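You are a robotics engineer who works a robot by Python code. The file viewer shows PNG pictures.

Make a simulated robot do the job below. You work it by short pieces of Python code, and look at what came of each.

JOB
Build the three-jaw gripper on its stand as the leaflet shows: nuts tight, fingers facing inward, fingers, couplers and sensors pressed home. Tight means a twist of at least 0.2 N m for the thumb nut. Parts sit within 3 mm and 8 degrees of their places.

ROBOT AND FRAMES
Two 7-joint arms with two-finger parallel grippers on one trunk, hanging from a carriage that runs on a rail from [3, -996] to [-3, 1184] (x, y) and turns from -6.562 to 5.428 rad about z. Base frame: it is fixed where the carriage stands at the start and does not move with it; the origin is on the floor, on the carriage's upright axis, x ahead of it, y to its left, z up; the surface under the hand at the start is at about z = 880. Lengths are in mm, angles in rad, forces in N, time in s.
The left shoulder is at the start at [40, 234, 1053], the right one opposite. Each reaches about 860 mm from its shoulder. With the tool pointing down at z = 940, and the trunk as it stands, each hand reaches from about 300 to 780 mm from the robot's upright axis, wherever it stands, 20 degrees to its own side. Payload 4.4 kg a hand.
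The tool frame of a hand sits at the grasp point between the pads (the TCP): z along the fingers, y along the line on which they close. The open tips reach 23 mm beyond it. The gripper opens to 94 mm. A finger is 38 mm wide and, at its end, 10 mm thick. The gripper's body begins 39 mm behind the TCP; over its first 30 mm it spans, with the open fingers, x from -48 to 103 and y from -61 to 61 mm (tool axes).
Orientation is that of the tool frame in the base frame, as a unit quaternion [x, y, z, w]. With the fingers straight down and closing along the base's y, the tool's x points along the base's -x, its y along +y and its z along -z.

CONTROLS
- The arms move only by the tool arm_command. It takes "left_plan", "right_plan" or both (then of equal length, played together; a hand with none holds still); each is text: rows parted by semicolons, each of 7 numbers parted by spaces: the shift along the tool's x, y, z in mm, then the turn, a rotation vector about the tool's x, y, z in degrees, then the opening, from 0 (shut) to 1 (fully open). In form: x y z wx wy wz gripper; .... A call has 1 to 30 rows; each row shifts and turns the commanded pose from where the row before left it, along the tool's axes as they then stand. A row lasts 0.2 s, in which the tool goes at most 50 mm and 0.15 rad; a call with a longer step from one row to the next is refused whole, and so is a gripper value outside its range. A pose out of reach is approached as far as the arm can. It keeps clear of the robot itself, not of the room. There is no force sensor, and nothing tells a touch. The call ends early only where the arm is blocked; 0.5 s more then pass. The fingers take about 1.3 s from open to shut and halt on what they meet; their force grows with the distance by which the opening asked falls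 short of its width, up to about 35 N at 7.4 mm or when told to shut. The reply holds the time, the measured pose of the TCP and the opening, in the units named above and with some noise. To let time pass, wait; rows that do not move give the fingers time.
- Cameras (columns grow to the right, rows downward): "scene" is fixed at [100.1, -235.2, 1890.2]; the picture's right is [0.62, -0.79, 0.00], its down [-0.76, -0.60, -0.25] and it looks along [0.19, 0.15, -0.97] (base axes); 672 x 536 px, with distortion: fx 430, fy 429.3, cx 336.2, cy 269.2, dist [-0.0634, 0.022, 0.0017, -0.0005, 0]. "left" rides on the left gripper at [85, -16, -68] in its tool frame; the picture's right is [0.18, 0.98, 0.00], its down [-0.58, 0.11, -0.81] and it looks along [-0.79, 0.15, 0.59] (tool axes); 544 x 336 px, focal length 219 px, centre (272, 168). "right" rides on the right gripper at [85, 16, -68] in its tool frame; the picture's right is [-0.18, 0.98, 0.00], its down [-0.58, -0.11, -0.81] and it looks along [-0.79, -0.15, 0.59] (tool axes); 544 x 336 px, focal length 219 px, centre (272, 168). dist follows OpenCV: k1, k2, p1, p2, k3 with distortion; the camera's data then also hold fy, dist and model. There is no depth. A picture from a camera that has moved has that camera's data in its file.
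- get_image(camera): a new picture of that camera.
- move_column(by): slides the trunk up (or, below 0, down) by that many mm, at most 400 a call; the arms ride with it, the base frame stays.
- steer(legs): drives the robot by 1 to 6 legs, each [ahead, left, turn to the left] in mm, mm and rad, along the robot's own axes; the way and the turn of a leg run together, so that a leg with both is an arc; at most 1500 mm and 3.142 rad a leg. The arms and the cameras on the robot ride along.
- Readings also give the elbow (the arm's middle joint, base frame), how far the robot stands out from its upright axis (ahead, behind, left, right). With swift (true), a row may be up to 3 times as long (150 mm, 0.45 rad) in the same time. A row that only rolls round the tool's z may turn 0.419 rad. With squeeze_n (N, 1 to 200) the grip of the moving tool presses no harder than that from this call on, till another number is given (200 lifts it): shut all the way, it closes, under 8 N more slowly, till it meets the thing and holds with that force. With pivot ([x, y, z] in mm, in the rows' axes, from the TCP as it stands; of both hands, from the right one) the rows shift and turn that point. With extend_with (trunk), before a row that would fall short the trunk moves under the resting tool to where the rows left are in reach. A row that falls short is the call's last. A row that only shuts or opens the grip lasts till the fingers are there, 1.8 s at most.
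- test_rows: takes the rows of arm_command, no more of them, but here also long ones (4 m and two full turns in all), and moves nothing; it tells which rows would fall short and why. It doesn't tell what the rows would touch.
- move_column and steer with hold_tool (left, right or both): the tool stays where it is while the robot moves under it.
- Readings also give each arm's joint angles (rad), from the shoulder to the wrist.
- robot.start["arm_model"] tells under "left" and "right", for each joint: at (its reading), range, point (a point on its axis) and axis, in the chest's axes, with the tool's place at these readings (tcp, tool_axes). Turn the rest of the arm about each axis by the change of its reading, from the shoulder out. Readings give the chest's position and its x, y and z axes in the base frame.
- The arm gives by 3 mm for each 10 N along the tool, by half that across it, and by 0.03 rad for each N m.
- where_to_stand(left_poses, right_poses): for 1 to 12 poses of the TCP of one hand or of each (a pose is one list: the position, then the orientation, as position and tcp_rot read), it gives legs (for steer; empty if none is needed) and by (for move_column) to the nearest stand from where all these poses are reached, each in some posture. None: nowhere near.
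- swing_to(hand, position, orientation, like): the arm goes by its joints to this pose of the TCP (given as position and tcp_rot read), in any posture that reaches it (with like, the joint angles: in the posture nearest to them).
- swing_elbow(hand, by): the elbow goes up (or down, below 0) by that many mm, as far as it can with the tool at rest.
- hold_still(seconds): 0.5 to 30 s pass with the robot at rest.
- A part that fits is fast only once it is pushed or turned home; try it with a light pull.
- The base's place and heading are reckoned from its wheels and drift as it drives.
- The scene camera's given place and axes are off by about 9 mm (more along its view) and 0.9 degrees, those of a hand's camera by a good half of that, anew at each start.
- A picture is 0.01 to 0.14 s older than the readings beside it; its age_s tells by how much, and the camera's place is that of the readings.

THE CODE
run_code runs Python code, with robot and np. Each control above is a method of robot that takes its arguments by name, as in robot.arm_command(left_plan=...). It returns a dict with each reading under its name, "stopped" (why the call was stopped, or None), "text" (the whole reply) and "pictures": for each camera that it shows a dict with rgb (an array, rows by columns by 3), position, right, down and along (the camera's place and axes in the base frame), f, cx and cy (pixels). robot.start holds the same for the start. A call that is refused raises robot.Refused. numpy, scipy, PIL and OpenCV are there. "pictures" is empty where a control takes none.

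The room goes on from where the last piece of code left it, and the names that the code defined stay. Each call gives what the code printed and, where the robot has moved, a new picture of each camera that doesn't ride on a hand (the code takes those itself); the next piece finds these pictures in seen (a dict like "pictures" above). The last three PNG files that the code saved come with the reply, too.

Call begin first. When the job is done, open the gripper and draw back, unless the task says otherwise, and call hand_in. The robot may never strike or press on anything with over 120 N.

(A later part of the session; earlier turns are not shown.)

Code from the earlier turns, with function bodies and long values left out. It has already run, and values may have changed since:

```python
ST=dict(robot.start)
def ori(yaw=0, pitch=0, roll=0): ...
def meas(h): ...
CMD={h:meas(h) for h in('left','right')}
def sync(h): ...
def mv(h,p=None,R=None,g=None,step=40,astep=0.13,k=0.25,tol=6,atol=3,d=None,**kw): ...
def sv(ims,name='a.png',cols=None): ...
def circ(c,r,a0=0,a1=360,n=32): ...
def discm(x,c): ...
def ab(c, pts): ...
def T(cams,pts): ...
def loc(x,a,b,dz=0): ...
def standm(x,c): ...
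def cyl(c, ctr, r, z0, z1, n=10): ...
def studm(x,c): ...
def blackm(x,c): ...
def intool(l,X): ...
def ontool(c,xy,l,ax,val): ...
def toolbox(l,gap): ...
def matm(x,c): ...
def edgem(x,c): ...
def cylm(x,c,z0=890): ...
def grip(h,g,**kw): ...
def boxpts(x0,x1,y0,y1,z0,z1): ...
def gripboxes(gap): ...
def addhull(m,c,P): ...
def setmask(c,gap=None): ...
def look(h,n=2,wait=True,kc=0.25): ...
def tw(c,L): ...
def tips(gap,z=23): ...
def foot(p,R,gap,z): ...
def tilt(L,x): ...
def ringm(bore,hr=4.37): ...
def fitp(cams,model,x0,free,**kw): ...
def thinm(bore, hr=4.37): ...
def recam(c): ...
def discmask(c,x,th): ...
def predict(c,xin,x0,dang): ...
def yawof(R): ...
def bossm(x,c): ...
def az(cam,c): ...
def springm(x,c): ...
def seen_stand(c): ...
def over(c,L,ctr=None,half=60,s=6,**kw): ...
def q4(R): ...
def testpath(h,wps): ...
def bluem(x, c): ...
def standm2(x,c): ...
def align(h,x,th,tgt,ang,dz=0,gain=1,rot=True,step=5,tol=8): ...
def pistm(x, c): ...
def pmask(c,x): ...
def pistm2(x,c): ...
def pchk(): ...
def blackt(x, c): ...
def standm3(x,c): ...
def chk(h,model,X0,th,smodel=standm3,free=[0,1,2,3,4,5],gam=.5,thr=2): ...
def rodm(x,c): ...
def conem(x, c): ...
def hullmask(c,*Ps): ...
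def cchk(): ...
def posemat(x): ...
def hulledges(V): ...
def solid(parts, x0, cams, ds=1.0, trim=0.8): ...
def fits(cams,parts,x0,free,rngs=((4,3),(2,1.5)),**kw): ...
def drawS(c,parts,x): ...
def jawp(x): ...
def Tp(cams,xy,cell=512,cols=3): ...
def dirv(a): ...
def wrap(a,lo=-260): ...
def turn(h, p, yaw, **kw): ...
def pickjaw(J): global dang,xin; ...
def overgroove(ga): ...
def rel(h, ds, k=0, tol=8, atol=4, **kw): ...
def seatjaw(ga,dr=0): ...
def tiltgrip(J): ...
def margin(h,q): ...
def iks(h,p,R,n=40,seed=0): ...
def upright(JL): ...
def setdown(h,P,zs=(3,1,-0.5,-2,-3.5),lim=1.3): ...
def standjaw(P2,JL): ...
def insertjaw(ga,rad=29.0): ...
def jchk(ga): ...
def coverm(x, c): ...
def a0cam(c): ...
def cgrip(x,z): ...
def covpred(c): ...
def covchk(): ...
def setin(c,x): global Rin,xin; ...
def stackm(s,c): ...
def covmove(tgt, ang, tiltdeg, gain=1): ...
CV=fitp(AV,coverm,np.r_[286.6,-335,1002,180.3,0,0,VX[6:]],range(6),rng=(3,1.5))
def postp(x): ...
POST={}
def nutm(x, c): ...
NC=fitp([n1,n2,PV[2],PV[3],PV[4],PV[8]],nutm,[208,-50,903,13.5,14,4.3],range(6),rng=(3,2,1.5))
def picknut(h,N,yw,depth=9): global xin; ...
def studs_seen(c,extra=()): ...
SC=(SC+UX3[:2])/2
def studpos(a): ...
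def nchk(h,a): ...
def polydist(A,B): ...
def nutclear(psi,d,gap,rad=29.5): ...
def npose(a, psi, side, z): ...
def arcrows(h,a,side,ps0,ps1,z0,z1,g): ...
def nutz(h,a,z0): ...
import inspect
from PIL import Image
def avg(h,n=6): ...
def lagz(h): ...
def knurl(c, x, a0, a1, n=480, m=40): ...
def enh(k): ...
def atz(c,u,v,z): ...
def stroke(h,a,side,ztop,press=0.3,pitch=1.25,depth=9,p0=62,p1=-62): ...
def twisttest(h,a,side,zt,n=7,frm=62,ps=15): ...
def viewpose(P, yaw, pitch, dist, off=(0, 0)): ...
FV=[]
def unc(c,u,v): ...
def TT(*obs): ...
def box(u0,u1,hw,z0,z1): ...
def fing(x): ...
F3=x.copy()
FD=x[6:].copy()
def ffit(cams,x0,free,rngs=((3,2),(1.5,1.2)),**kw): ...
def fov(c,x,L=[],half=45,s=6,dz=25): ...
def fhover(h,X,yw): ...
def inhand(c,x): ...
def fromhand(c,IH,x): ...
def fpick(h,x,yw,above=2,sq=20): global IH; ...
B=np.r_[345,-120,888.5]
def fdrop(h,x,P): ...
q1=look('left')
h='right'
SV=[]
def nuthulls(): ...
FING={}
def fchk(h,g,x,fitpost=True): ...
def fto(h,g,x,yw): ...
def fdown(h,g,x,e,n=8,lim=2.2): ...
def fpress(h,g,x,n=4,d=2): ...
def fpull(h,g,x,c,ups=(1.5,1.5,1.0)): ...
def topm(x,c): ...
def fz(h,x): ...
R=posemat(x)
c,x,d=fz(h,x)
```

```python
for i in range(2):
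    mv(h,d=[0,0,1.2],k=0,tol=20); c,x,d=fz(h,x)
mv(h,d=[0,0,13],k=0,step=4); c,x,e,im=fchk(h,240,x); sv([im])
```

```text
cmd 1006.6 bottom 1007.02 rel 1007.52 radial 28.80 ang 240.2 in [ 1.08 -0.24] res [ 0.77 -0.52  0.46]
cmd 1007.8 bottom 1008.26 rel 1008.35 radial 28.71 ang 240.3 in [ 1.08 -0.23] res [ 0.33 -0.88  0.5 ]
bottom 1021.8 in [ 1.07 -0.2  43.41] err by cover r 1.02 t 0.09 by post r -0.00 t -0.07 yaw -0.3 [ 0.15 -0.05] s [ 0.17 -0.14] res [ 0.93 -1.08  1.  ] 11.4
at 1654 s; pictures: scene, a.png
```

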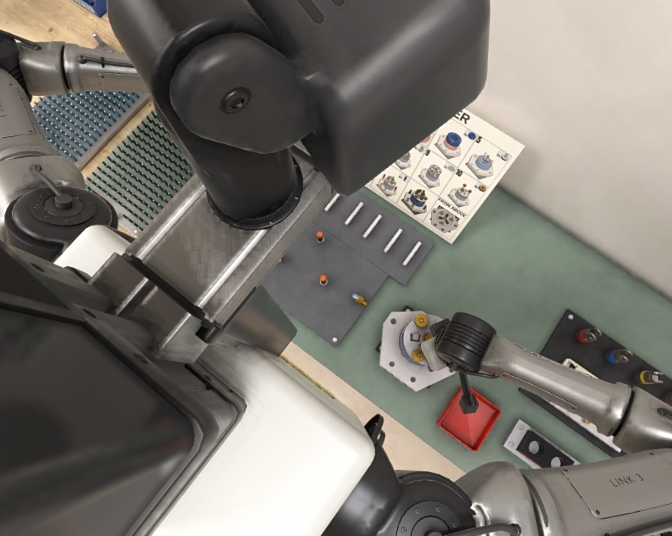

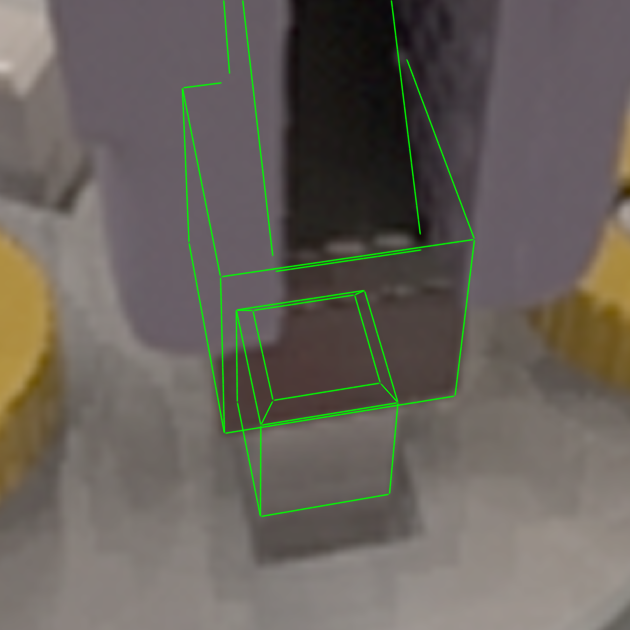

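```python
for dz in (-3,-3,-4,-3.5): mv(h,d=[0,0,dz],k=0,step=3); c,x,d=fz(h,x)
for i in range(12):
    mv(h,d=[0,0,-1],k=0,tol=20); c,x,d=fz(h,x)
```

```text
cmd 1017.8 bottom 1017.95 rel 1018.16 radial 28.91 ang 240.0 in [ 1.09 -0.28] res [ 0.55 -1.07  0.19]
cmd 1014.8 bottom 1015.34 rel 1015.47 radial 28.77 ang 240.3 in [ 1.1  -0.21] res [ 0.48 -0.87  0.58]
cmd 1010.8 bottom 1010.93 rel 1010.74 radial 28.67 ang 240.5 in [ 1.06 -0.25] res [ 0.27 -0.73  0.17]
cmd 1007.3 bottom 1007.88 rel 1008.20 radial 28.60 ang 239.9 in [ 1.07 -0.26] res [ 0.21 -0.39  0.62]
cmd 1006.3 bottom 1006.62 rel 1006.75 radial 28.80 ang 239.8 in [ 1.06 -0.23] res [ 0.42 -0.25  0.36]
cmd 1005.3 bottom 1005.46 rel 1005.43 radial 28.69 ang 239.9 in [ 1.09 -0.23] res [ 0.62 -0.4   0.2 ]
cmd 1004.3 bottom 1004.14 rel 1004.45 radial 28.70 ang 240.0 in [ 1.07 -0.22] res [ 0.25 -0.44 -0.11]
cmd 1003.3 bottom 1003.96 rel 1004.58 radial 28.10 ang 240.6 in [ 1.07 -0.22] res [ 0.14 -0.3   0.7 ]
cmd 1002.3 bottom 1003.65 rel 1004.47 radial 28.03 ang 240.6 in [ 1.07 -0.22] res [ 0.23 -0.27  1.39]
cmd 1001.3 bottom 1004.38 rel 1004.43 radial 27.99 ang 240.6 in [ 1.08 -0.21] res [ 0.72 -0.28  3.12]
cmd 1000.3 bottom 1004.40 rel 1004.49 radial 28.04 ang 240.6 in [ 1.07 -0.2 ] res [ 0.67 -0.36  4.15]
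cmd 999.3 bottom 1004.37 rel 1004.33 radial 27.89 ang 240.8 in [ 1.08 -0.21] res [ 0.8  -0.23  5.11]
cmd 998.3 bottom 1004.40 rel 1004.37 radial 27.81 ang 240.9 in [ 1.08 -0.22] res [ 1.04 -0.12  6.14]
cmd 997.3 bottom 1004.40 rel 1004.34 radial 27.89 ang 241.1 in [ 1.1  -0.19] res [ 1.45 -0.72  7.14]
cmd 996.3 bottom 1004.38 rel 1004.32 radial 27.88 ang 241.3 in [ 1.07 -0.22] res [ 1.53 -0.76  8.13]
cmd 995.3 bottom 1004.55 rel 1004.20 radial 27.82 ang 241.3 in [ 1.09 -0.21] res [ 1.76 -0.47  9.3 ]
at 1669 s; pictures: scene
```

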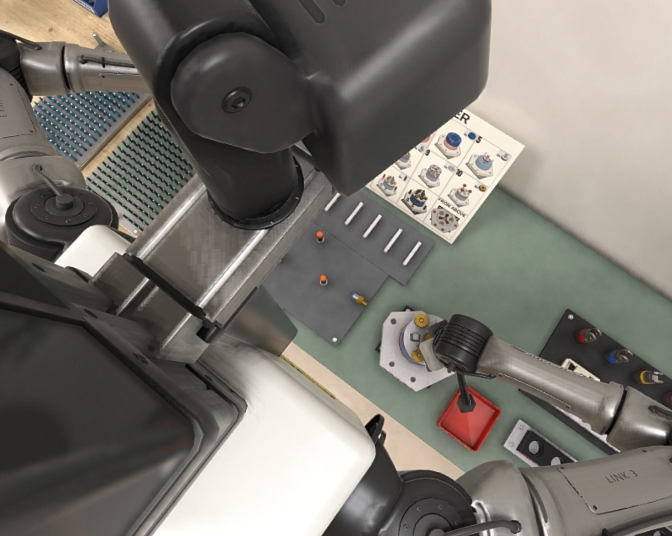

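```python
for dz in (2,2,2,1,1,1,0.7,0.7,0.6):
    mv(h,d=[0,0,dz],k=0,tol=20); c,x,d=fz(h,x)
```

```text
cmd 997.3 bottom 1004.57 rel 1004.17 radial 27.71 ang 241.5 in [ 1.09 -0.19] res [ 1.8  -0.37  7.32]
cmd 999.3 bottom 1004.53 rel 1004.34 radial 27.75 ang 241.5 in [ 1.09 -0.19] res [ 1.73 -0.34  5.28]
cmd 1001.3 bottom 1004.44 rel 1004.46 radial 27.80 ang 241.4 in [ 1.08 -0.2 ] res [ 2.07 -0.32  3.18]
cmd 1002.3 bottom 1003.53 rel 1004.35 radial 27.68 ang 241.5 in [ 1.08 -0.19] res [ 1.15 -0.39  1.27]
cmd 1003.3 bottom 1003.78 rel 1004.30 radial 27.62 ang 241.5 in [ 1.09 -0.19] res [ 1.16 -0.39  0.52]
cmd 1004.3 bottom 1004.09 rel 1004.41 radial 27.88 ang 241.2 in [ 1.06 -0.16] res [ 0.94 -0.5  -0.17]
cmd 1005.0 bottom 1004.25 rel 1004.45 radial 27.95 ang 241.1 in [ 1.07 -0.21] res [ 0.91 -0.46 -0.71]
cmd 1005.7 bottom 1007.30 rel 1006.83 radial 28.78 ang 241.6 in [ 1.07 -0.23] res [ 0.85 -1.88  1.64]
cmd 1006.3 bottom 1007.63 rel 1007.61 radial 28.80 ang 241.3 in [ 1.08 -0.25] res [ 0.96 -0.74  1.37]
at 1677 s; pictures: scene
```

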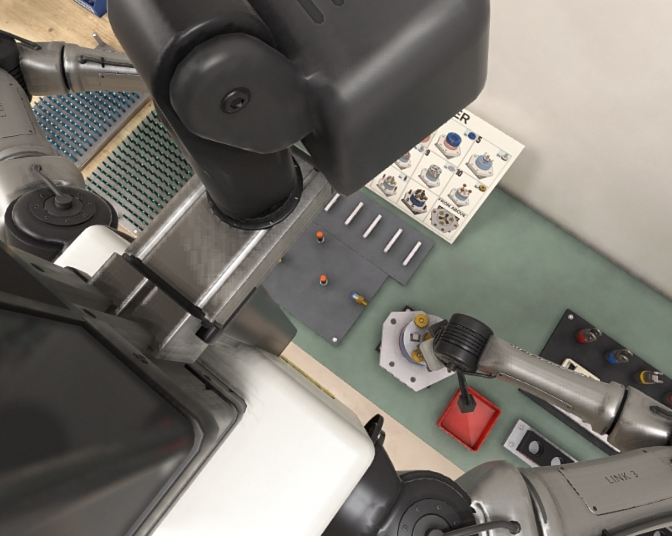

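```python
ds=[fitp([c_],topm,[0,0,0],[0,1,2],rng=(3,2,1.5),verbose=False) for c_ in SV]; print(ds)
SV2=[dict(c_,position=c_['position']-d_,tcp=c_['tcp']-d_) for c_,d_ in zip(SV,ds)]
for g in POST:
    y=fits(SV2,postp,POST[g],[0,1,2,3],rngs=((2.5,1.5),(1.5,1.2)),verbose=False); r=y[:2]-SC
    print(g,y[:4],'top %.2f'%(y[2]+22.3),'radial %.1f tang %.1f'%(r@dirv(g+.25)[:2],r@dirv(g+90.25)[:2]))
y=fitp(SV2,lambda x,c:[circ(np.r_[studpos(b)[:2],x[0]],2.9) for b in (60,180,300)],[1016.8],[0],rng=(1.5,1.2)); 
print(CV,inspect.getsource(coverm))
R=posemat(F3)
ims=[]
for c_ in FV:
    L=[]
    for w in (0,13,15,17,19.5):
        for s_ in (1,-1): L+=[np.array([[u,s_*9.6,w] for u in (-1,1)])@R.T+F3[:3],np.array([[s_*9.85,v,w] for v in (-1,1)])@R.T+F3[:3]]
    o=c_['position']; L=[l for l in L if (l.mean(0)-F3[:3])[:2]@(o-F3[:3])[:2]>0]
    ims.append(over(c_,L,ctr=F3[:3]+[0,0,8],half=24,s=14,gam=0.45))
sv(ims,cols=2)
```

```text
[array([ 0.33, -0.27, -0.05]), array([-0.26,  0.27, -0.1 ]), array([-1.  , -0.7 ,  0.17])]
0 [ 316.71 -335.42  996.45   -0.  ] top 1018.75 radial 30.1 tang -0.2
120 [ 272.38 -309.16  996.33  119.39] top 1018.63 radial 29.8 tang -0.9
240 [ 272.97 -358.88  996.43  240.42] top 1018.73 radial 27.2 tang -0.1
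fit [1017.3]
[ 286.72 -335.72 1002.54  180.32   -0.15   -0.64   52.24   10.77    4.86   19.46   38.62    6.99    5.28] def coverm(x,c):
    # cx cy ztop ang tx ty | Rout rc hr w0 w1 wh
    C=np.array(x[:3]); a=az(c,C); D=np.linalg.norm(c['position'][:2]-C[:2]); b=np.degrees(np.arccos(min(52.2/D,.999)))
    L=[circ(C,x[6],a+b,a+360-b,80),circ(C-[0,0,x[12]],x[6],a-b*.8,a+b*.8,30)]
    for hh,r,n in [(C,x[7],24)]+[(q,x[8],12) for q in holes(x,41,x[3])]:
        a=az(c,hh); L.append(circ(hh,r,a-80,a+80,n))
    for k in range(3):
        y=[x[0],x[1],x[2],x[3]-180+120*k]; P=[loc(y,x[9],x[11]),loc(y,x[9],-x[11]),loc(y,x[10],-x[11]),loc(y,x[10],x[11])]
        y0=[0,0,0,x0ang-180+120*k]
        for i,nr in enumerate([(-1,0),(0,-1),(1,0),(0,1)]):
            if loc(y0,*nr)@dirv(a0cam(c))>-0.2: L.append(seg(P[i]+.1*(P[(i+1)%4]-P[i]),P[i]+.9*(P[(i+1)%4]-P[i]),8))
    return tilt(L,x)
at 1677 s; pictures: a.png
```

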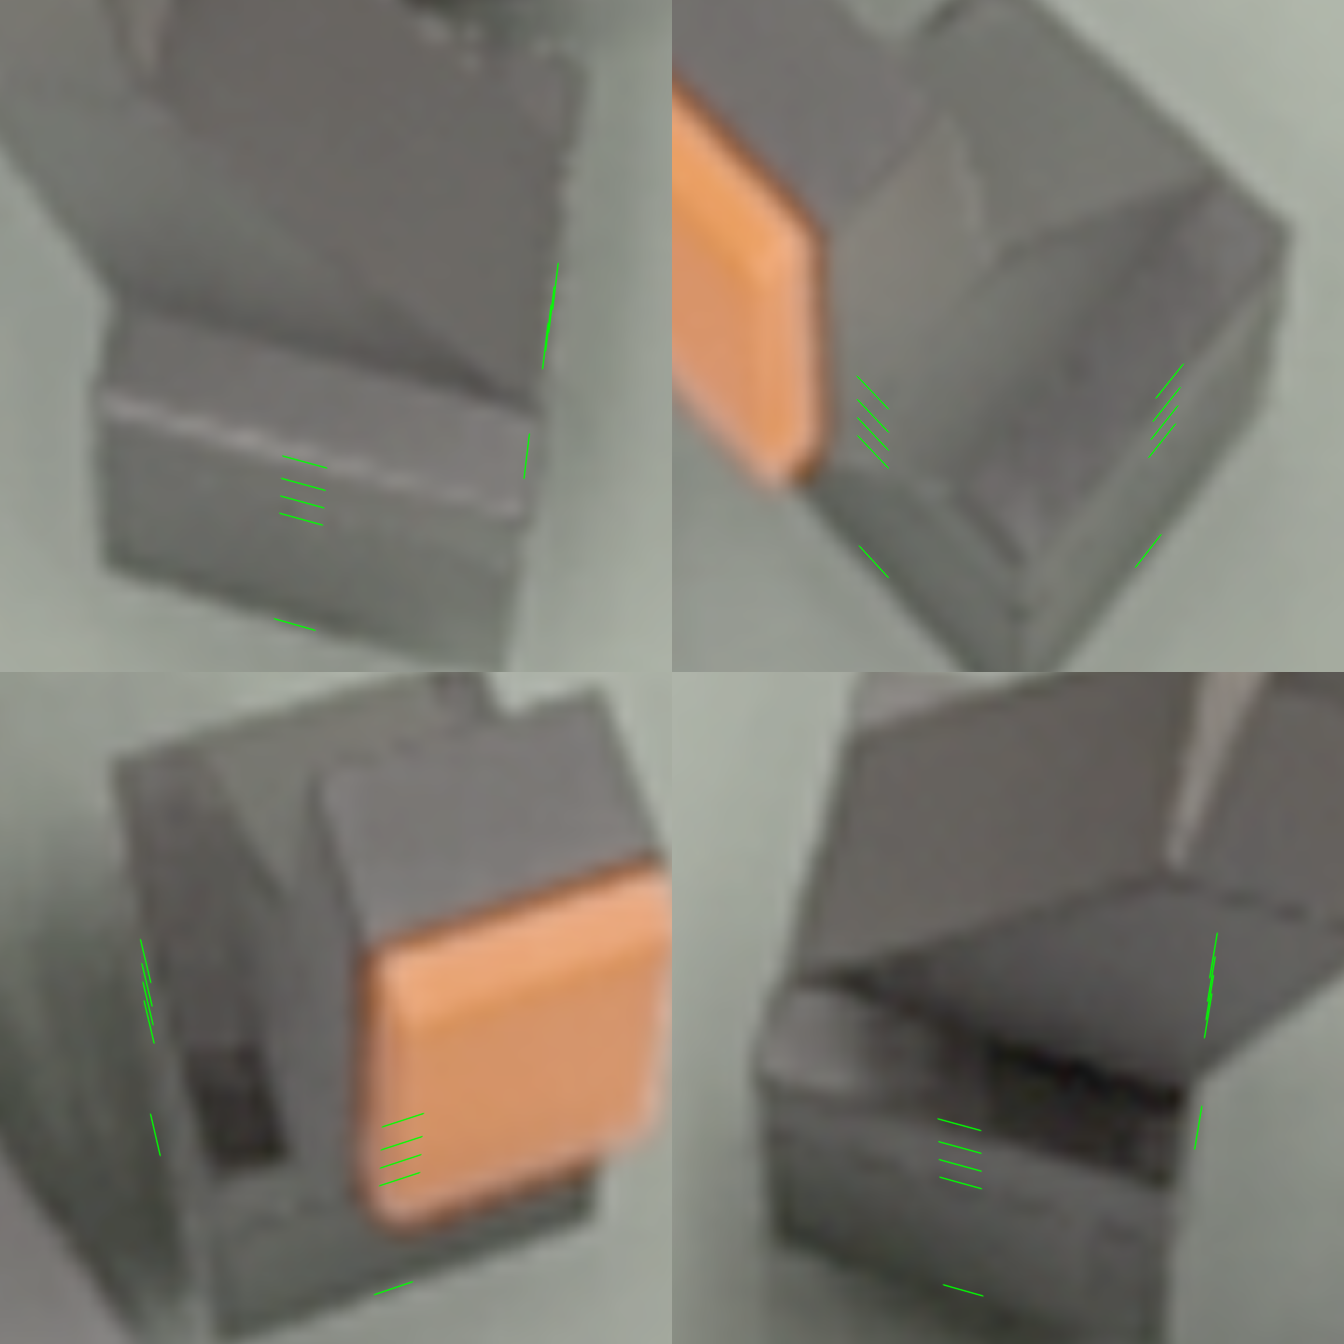

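```python
for dz in (-2,-1,-2,-2,-2): mv(h,d=[0,0,dz],k=0,tol=20); c,x,d=fz(h,x)
for dz in (3,2,1.3): mv(h,d=[0,0,dz],k=0,tol=20,step=2); c,x,d=fz(h,x)
grip(h,0.19); c=look(h,3)
y=ffit([c],x,[0,1],rngs=((1.5,1.2),)); print('open',intool(c,y[:3]),c['tcp']-CMD[h][0]); im0=fov(c,y,half=55,s=6,dz=20)
y=ffit([c],x,[0,1,5],rngs=((1.5,1.2),)); print('with pitch',intool(c,y[:3]),y[3:6])
print(grip(h,0)); c,x,d=fz(h,x)
sv([im0,fov(c,x,half=55,s=6,dz=20)])
```

```text
cmd 1004.3 bottom 1005.03 rel 1005.41 radial 28.73 ang 241.1 in [ 1.07 -0.22] res [ 0.92 -0.65  0.77]
cmd 1003.3 bottom 1003.60 rel 1004.30 radial 28.70 ang 241.3 in [ 1.02 -0.23] res [ 0.98 -0.85  0.34]
cmd 1001.3 bottom 1003.42 rel 1004.11 radial 28.63 ang 241.4 in [ 1.05 -0.23] res [ 1.45 -1.11  2.16]
cmd 999.3 bottom 1003.26 rel 1003.90 radial 28.36 ang 241.0 in [ 1.04 -0.22] res [ 1.51 -0.74  4.  ]
cmd 997.3 bottom 1003.51 rel 1003.76 radial 28.21 ang 240.9 in [ 1.   -0.19] res [ 1.28 -1.08  6.25]
cmd 1000.3 bottom 1003.67 rel 1003.83 radial 28.20 ang 241.2 in [ 1.04 -0.22] res [ 1.41 -1.14  3.41]
cmd 1002.3 bottom 1003.45 rel 1004.09 radial 28.23 ang 241.6 in [ 1.05 -0.21] res [ 1.02 -0.91  1.19]
cmd 1003.6 bottom 1004.57 rel 1004.23 radial 28.21 ang 241.2 in [ 1.06 -0.22] res [ 1.48 -0.51  1.01]
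open [ 1.11 -0.37 43.79] [ 2.01 -0.67  1.39]
with pitch [ 1.42 -0.52 43.79] [-120.35    0.1    -2.66]
11.4
cmd 1003.6 bottom 1004.58 rel 1004.65 radial 28.02 ang 241.2 in [ 1.18 -0.2 ] res [ 1.03 -0.45  1.02]
at 1688 s; pictures: scene, a.png
```

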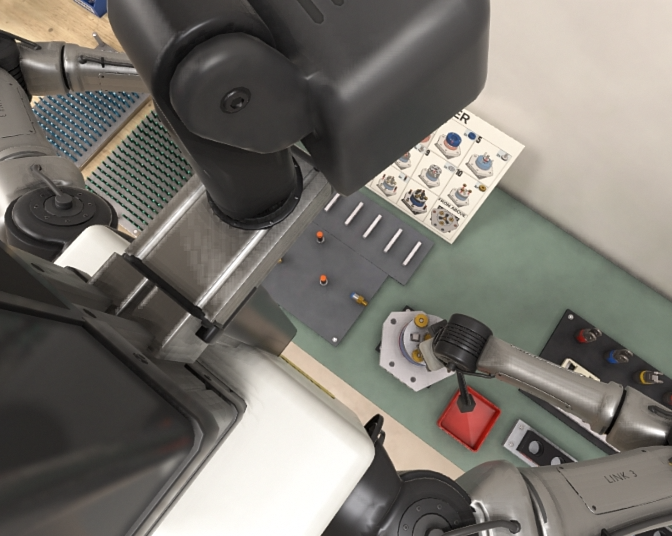

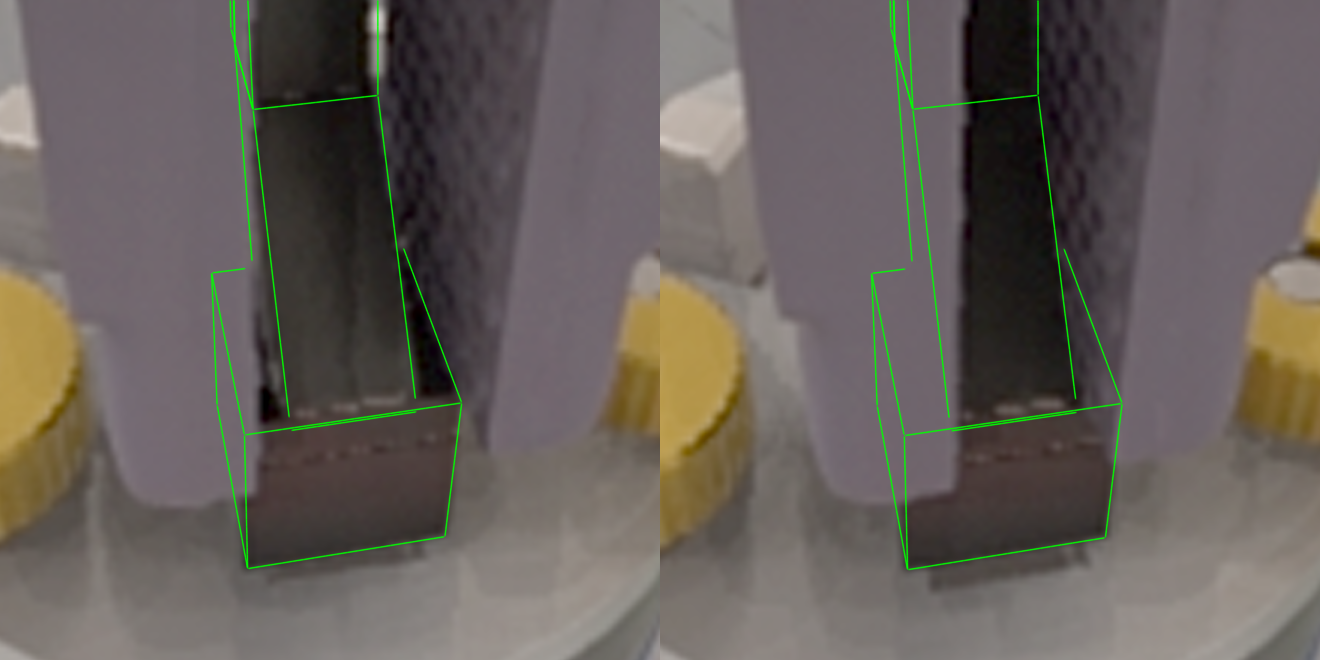

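```python
z0=None
for i in range(9):
    mv(h,d=[0,0,0.5],k=0,tol=20); c,x,d=fz(h,x)
    if x[2]-d[2]>1006.2: break
```

```text
cmd 1004.1 bottom 1004.71 rel 1004.64 radial 28.06 ang 241.2 in [ 1.19 -0.2 ] res [ 1.03 -0.48  0.65]
cmd 1004.6 bottom 1004.89 rel 1004.66 radial 28.03 ang 241.1 in [ 1.18 -0.22] res [ 1.08 -0.38  0.33]
cmd 1005.1 bottom 1005.03 rel 1004.66 radial 28.06 ang 241.1 in [ 1.18 -0.18] res [ 1.08 -0.4  -0.03]
cmd 1005.6 bottom 1006.33 rel 1006.70 radial 28.84 ang 240.1 in [ 1.17 -0.22] res [ 0.77 -0.86  0.77]
at 1692 s; pictures: scene
```

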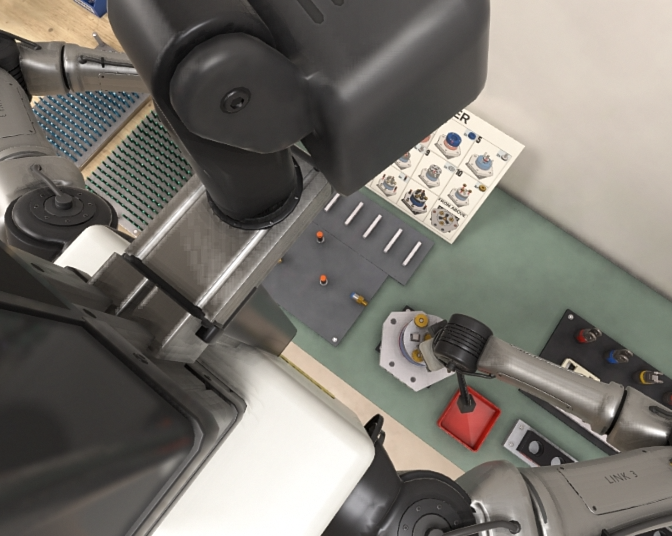

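```python
for i in range(7):
    mv(h,d=[0,0,0.5],k=0,tol=20); c,x,d=fz(h,x)
```

```text
cmd 1006.1 bottom 1006.18 rel 1006.65 radial 28.12 ang 240.9 in [ 1.17 -0.19] res [ 0.96 -0.49  0.12]
cmd 1006.6 bottom 1007.46 rel 1007.48 radial 28.07 ang 241.0 in [ 1.2  -0.23] res [ 0.94 -0.52  0.9 ]
cmd 1007.1 bottom 1007.77 rel 1008.35 radial 28.05 ang 241.0 in [ 1.21 -0.2 ] res [ 1.18 -0.57  0.72]
cmd 1007.6 bottom 1007.95 rel 1008.13 radial 28.86 ang 241.9 in [ 1.19 -0.22] res [ 0.79 -1.03  0.39]
cmd 1008.1 bottom 1008.79 rel 1009.17 radial 28.85 ang 242.0 in [ 1.18 -0.2 ] res [ 1.09 -1.25  0.73]
cmd 1008.6 bottom 1008.91 rel 1009.09 radial 28.81 ang 242.0 in [ 1.17 -0.23] res [ 1.09 -1.25  0.35]
cmd 1009.1 bottom 1009.57 rel 1009.89 radial 28.81 ang 241.5 in [ 1.18 -0.23] res [ 1.06 -0.99  0.51]
at 1698 s; pictures: scene
```

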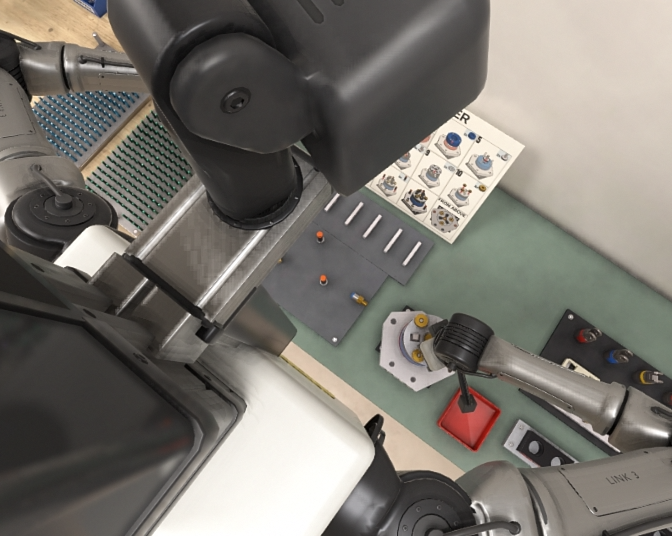

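```python
def fabs(h,x,pitch=False):
    # the finger's pose against the stand, height free
    c=look(h,3); hull=[v@posemat(y).T+y[:3] for y in list(FING.values())+[x] for v in fing(np.r_[y[:6],y[6:8]+1,y[8:]])]
    d=fitp([hullmask(c,*hull)],topm,[0,0,0],[0,1,2],rng=(3,2,1.5),verbose=False)
    c2=dict(c,position=c['position']-d,tcp=c['tcp']-d)
    y=ffit([c2],x,[0,1]+([5] if pitch else []),rngs=((3,2),(1.5,1.2))); r=y[:2]-SC
    print('tcp z %.1f'%c2['tcp'][2],'finger radial %.2f ang %.1f'%(np.linalg.norm(r),np.degrees(np.arctan2(r[1],r[0]))%360),y[2:6],'gap',c['gap'])
    return c2,y,fov(c2,y,half=55,s=5,dz=15)
for dz in (-4,-3,-4,-3): mv(h,d=[0,0,dz],k=0,tol=20,step=2); c,x,d=fz(h,x)
mv(h,d=[0,0,7.5],k=0,tol=20,step=2); c,x,d=fz(h,x)
grip(h,0.19); X=x.copy(); X[:3]-=d; X[2]=1004.3
c,y,im0=fabs(h,X)
print(grip(h,0,squeeze_n=2)); c,y,im1=fabs(h,y)
mv(h,d=[0,0,6],k=0,step=1.5); c,y,im2=fabs(h,y)
sv([im0,im1,im2])
```

```text
cmd 1005.1 bottom 1006.12 rel 1006.33 radial 28.94 ang 239.6 in [ 1.18 -0.21] res [ 0.8  -0.87  1.06]
cmd 1002.1 bottom 1004.38 rel 1004.75 radial 28.19 ang 240.4 in [ 1.19 -0.19] res [ 0.96 -0.75  2.32]
cmd 998.1 bottom 1004.04 rel 1004.75 radial 28.15 ang 240.5 in [ 1.19 -0.17] res [ 1.25 -0.05  5.99]
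cmd 995.1 bottom 1003.93 rel 1004.68 radial 27.91 ang 240.6 in [ 1.2  -0.18] res [1.38 0.37 8.87]
cmd 1002.6 bottom 1003.78 rel 1004.70 radial 27.79 ang 240.4 in [ 1.18 -0.18] res [ 0.79 -0.33  1.22]
tcp z 1047.6 finger radial 28.30 ang 240.9 [1004.3  -120.33    0.23    0.21] gap 17.6
12.0
tcp z 1047.6 finger radial 27.67 ang 240.3 [1004.3  -120.33    0.23    0.21] gap 12.0
tcp z 1051.3 finger radial 27.57 ang 240.8 [1004.3  -120.33    0.23    0.21] gap 11.8
at 1710 s; pictures: scene, a.png
```

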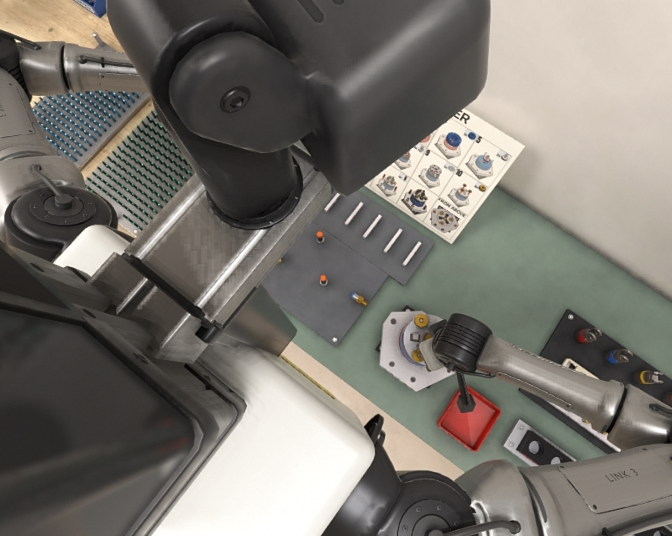

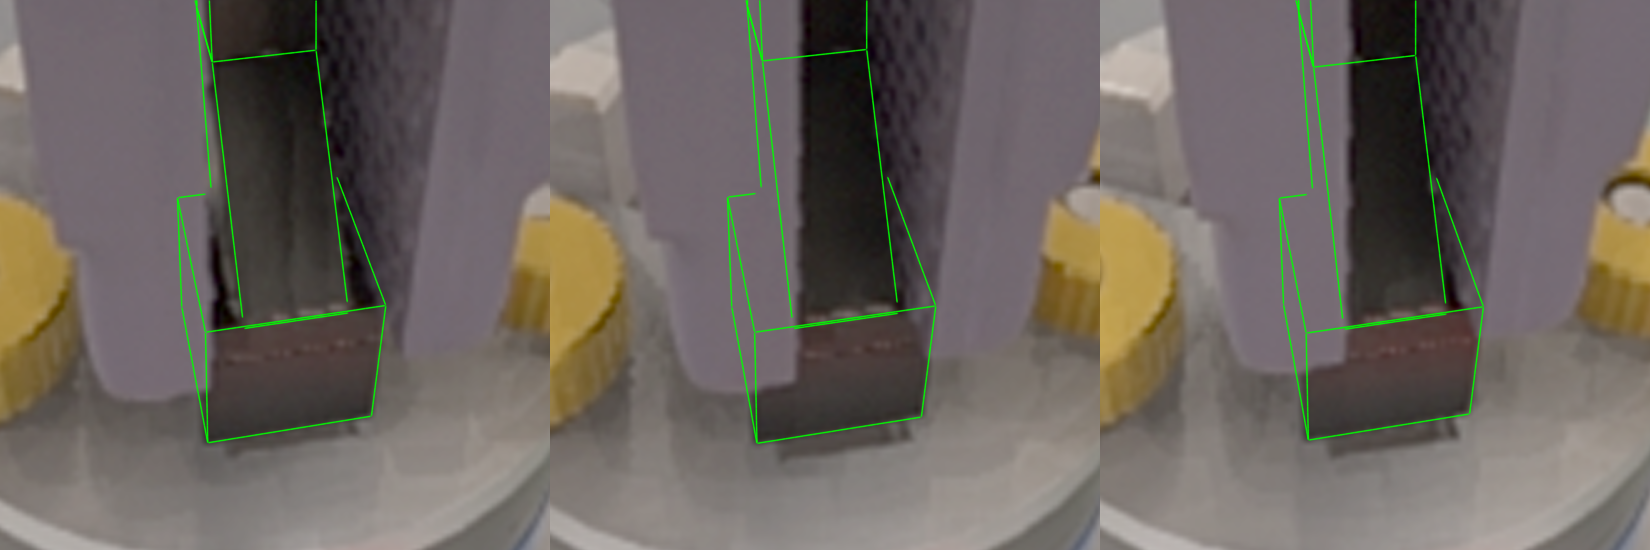

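```python
grip(h,0.24,squeeze_n=200); mv(h,d=[0,0,20],k=0.3,step=6); c,y,im0=fabs(h,y); mv(h,d=[0,0,35],k=0.3,step=10); c,y,im1=fabs(h,y); FING[240]=y.copy()
mv(h,d=[0,0,20]); turn(h,[420,-480,1150],-40)
# second finger: coarse pose from the left view
def coarse(cams,P,yaws):
    best=None
    for yw in yaws:
        x=np.r_[P,888.5,yw,0,0,FD]
        try: x=ffit(cams,x,[0,1,3],rngs=((6,4),(3,2),(1.5,1.2)))
        except Exception as e: continue
        print(x[:4]); best=x
    return best
print(atz(q1,*unc(dict(A=q1['A']),165,1495-1080),888.5)) 
sync('left'); mv('left',[340,100,1040],ori(10),g=0.33); c1=look('left'); mv('left',[345,100,1020],ori(60)); c2=look('left')
x=coarse([c1,c2],[340,98],[10])
sv([im0,im1,fov(c1,x,half=55,s=5),fov(c2,x,half=55,s=5)],cols=2)
```

```text
tcp z 1072.4 finger radial 27.91 ang 240.5 [1004.3  -120.33    0.23    0.21] gap 22.9
tcp z 1108.7 finger radial 28.18 ang 240.0 [1004.3  -120.33    0.23    0.21] gap 22.9
[325.71 104.67 888.5 ]
[335.64  96.8  888.5   10.09]
at 1722 s; pictures: scene, a.png
```

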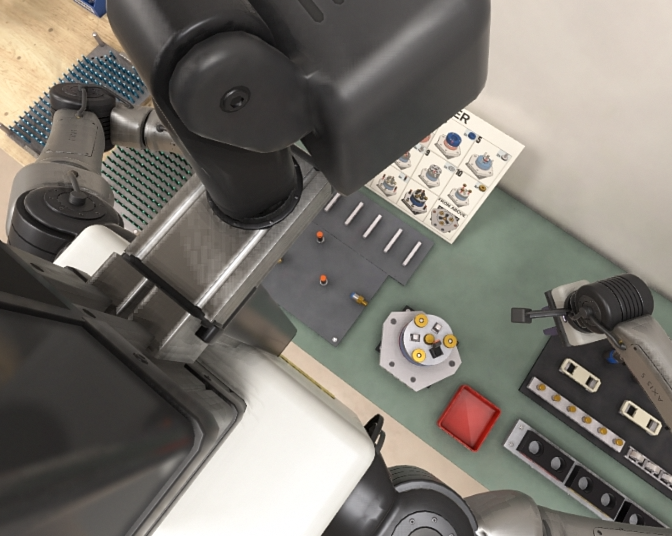

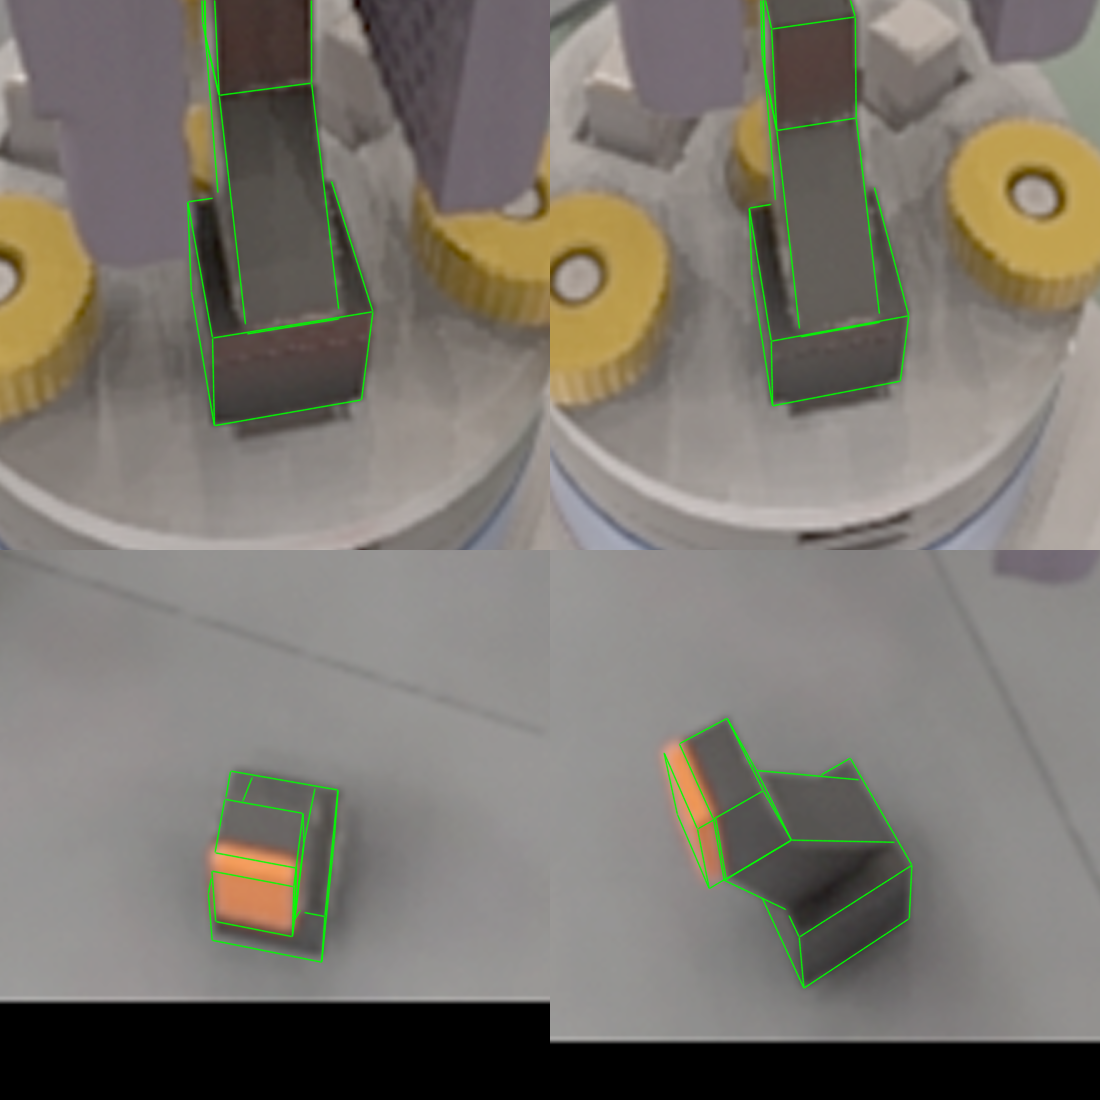

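```python
x,ims=fhover('left',x,10)
x,im2=fpick('left',x,x[3]); sv(ims+im2,cols=2)
```

```text
[336.56  96.78 888.5    9.57] [-1.01  0.61 -0.12]
e [ 0.02 -0.67]
e [0.35 0.23] z -0.7421952066806625 [205.1, 361.0, 1238.5]
gap 11.7
in hand [-0.37  0.48 43.76] [9.57 0.04 0.04] 11.7
at 1733 s; pictures: scene, a.png
```

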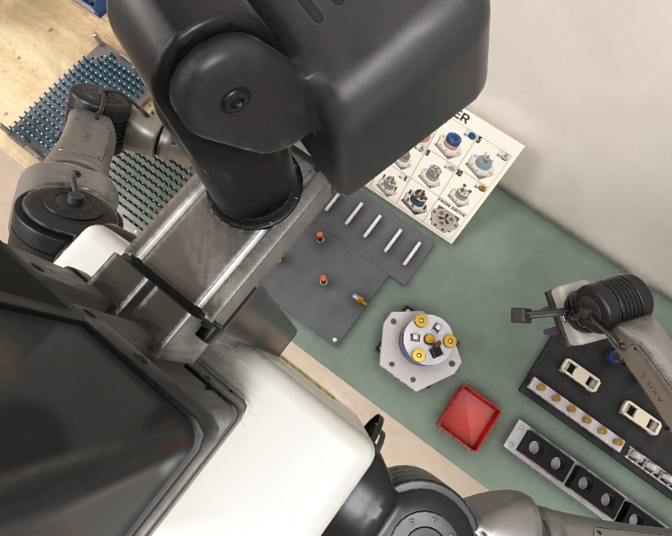

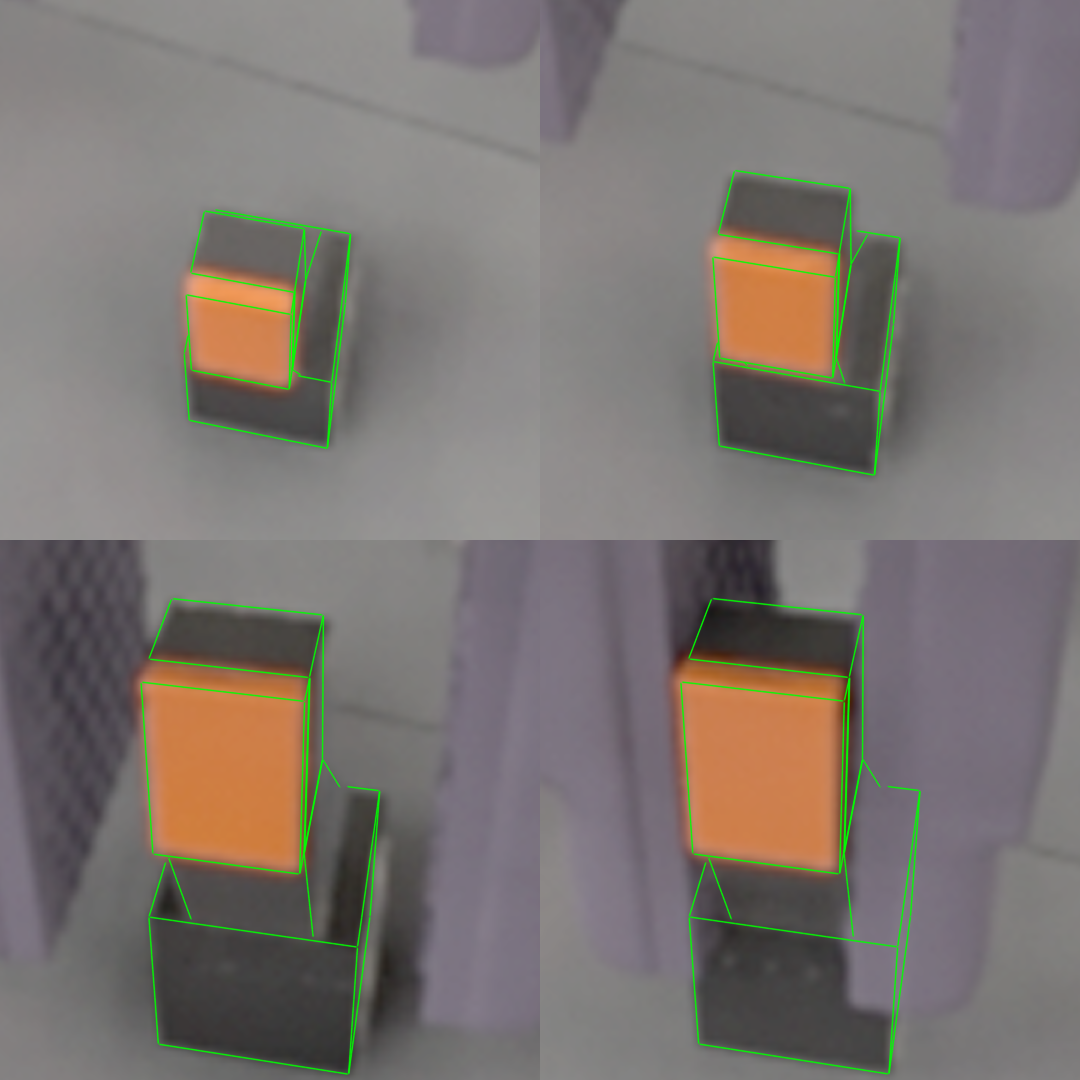

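```python
mv('left',d=[0,0,70],step=20); mv('left',[345,-120,1020],ori(30)); mv('left',[345,-120,965],step=15)
FR,ims=fdrop('left',x,B)
mv('left',[345,60,1040],ori(30)); mv('left',[345,200,1040],ori(45)); c1=look('left'); mv('left',[350,200,1020],ori(0)); c2=look('left')
F1=coarse([c1,c2],[348,203],[45])
mv('left',[380,250,1100],ori(0))
sv(ims+[fov(c1,F1),fov(c2,F1)],cols=2)
```

```text
dz 2 res 0.6 11.6
dz 0.5 res -0.3 11.6
dz -1 res 0.5 11.6
dz -2.5 res 1.7 11.6
left standing at [ 344.07 -119.32  888.5    30.38]
[348.29 204.55 888.5   38.93]
at 1755 s; pictures: scene, a.png
```

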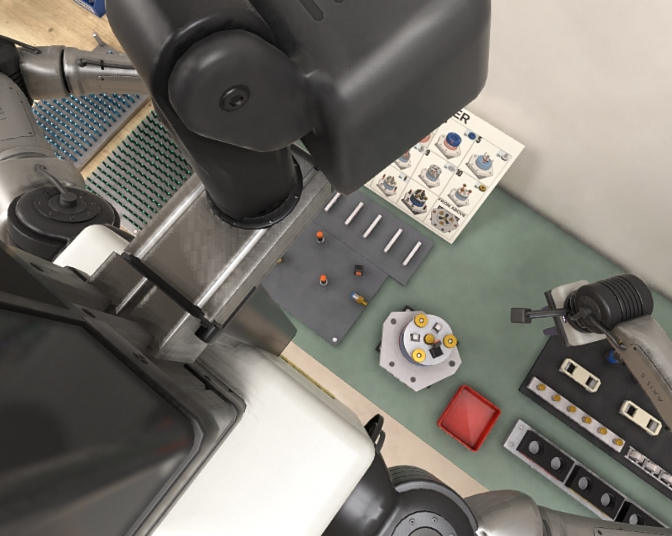

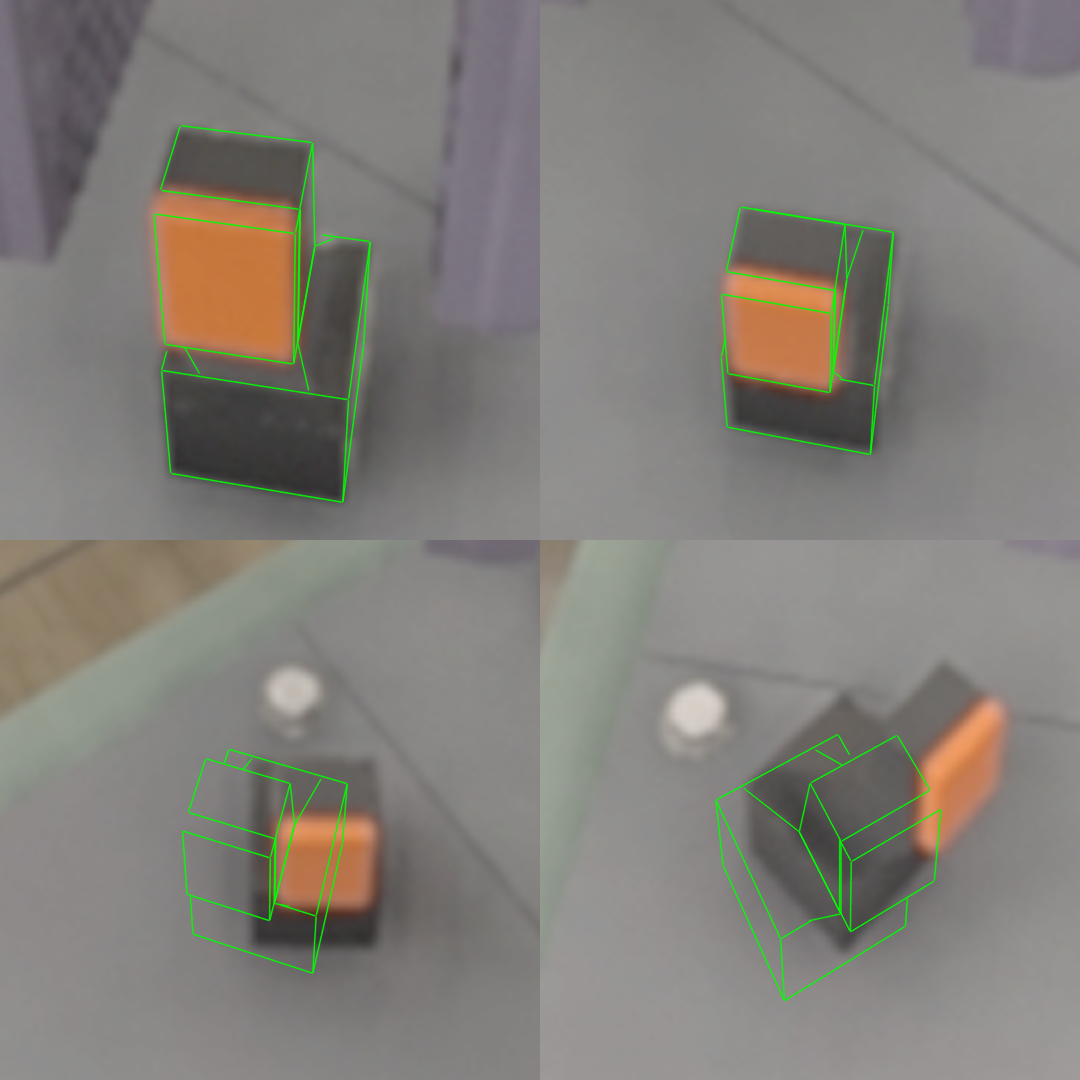

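```python
fov(c1,F1); a_,b_=atz(c1,*unc(c1,252,405),888.5),atz(c1,*unc(c1,377,405),888.5); t_=(a_-b_)/np.linalg.norm(a_-b_); u_=np.array([t_[1],-t_[0],0]); P_=(a_+b_)/2+9.85*u_; print(P_,np.degrees(np.arctan2(u_[1],u_[0])))
F1=ffit([c1,c2],np.r_[P_,np.degrees(np.arctan2(u_[1],u_[0])),0,0,FD],[0,1,3]); print(F1[:4]); i0=[fov(c1,F1),fov(c2,F1)]
h='right'; sync(h); turn(h,[400,-220,1130],-120); 
x,ims=fhover(h,FR,-150); print(ST['right_elbow'])
x,im2=fpick(h,x,x[3]-180,above=0.8,sq=200); sv(i0+im2,cols=2)
```

```text
[354.84 201.88 888.5 ] 55.34086571236836
[354.71 201.37 888.5   54.42]
[ 344.66 -120.02  888.5    29.17] [ 0.95  0.24 -1.03]
[346.6, -430.1, 1240.2]
e [-2.63 -1.62]
e [-1.7  -1.09] z 0.3875334846447913 [336.3, -419.1, 1225.7]
e [-0.13 -0.26]
gap 11.4
in hand [-0.45  0.1  42.74] [29.15 -0.04 -0.02] 11.4
at 1769 s; pictures: scene, a.png
```

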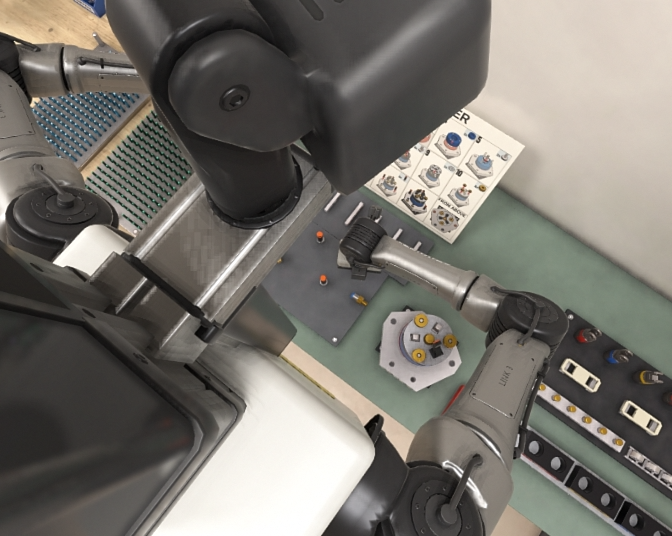

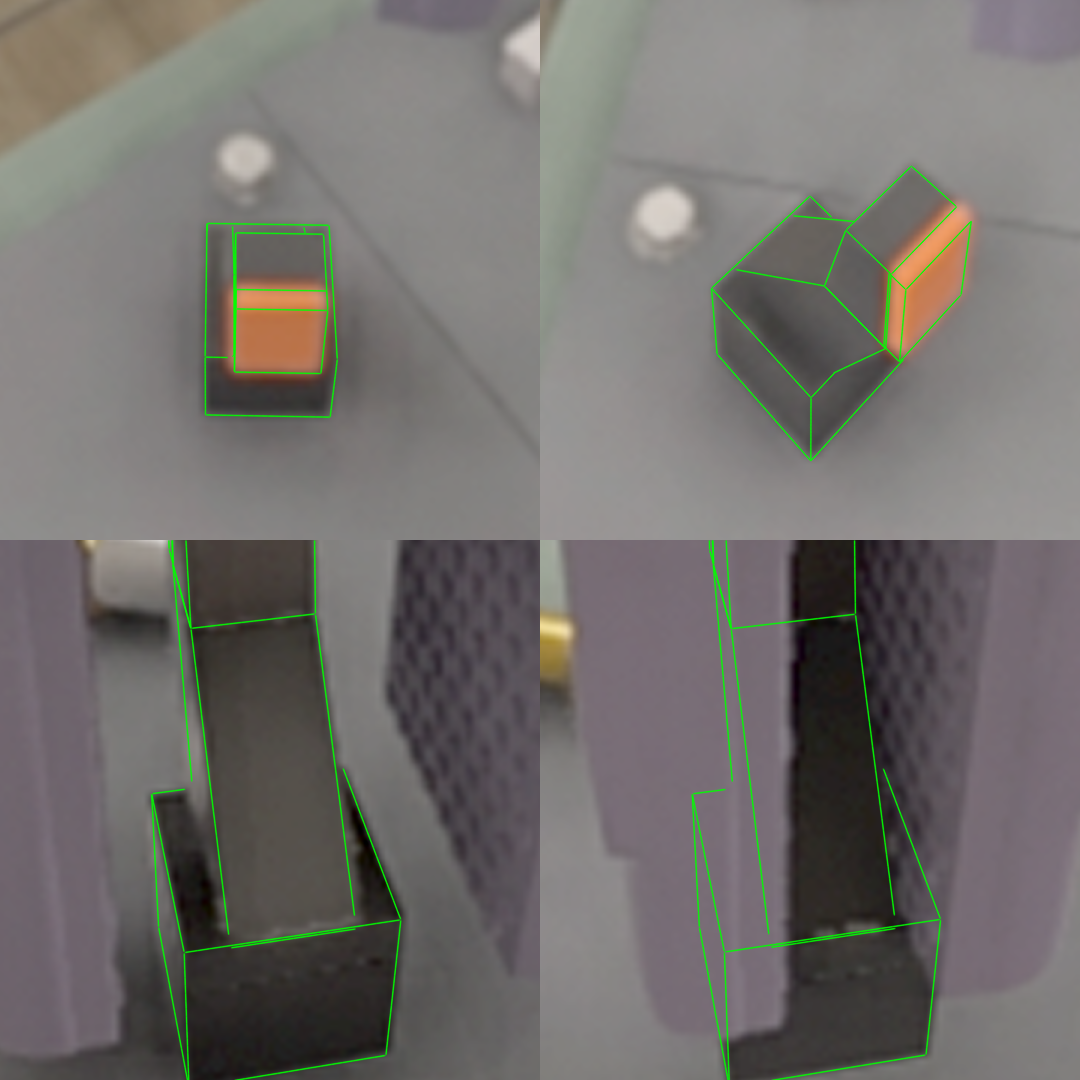

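```python
POST[120][:4]=[272.38,-309.16,996.4,119.6]; POST[0][:4]=[316.71,-335.42,996.4,0.1]; POST[240][:4]=[*FING[240][:2],996.4,240]
P=fto(h,120,x,-60); c,x,e,im=fchk(h,120,x); sv([im]); Image.fromarray(c['rgb']).resize((1088,672),Image.LANCZOS).save('b.png')
```

```text
dyaw -0.44305102968459664
bottom 1025.7 in [-0.57 -0.02 42.74] err by cover r 0.37 t -0.24 by post r 0.43 t -0.59 yaw -0.1 [ 0.28 -0.21] s [0.48 0.35] res [ 0.31  0.7  -1.26] 11.4
at 1775 s; pictures: scene, a.png, b.png
```

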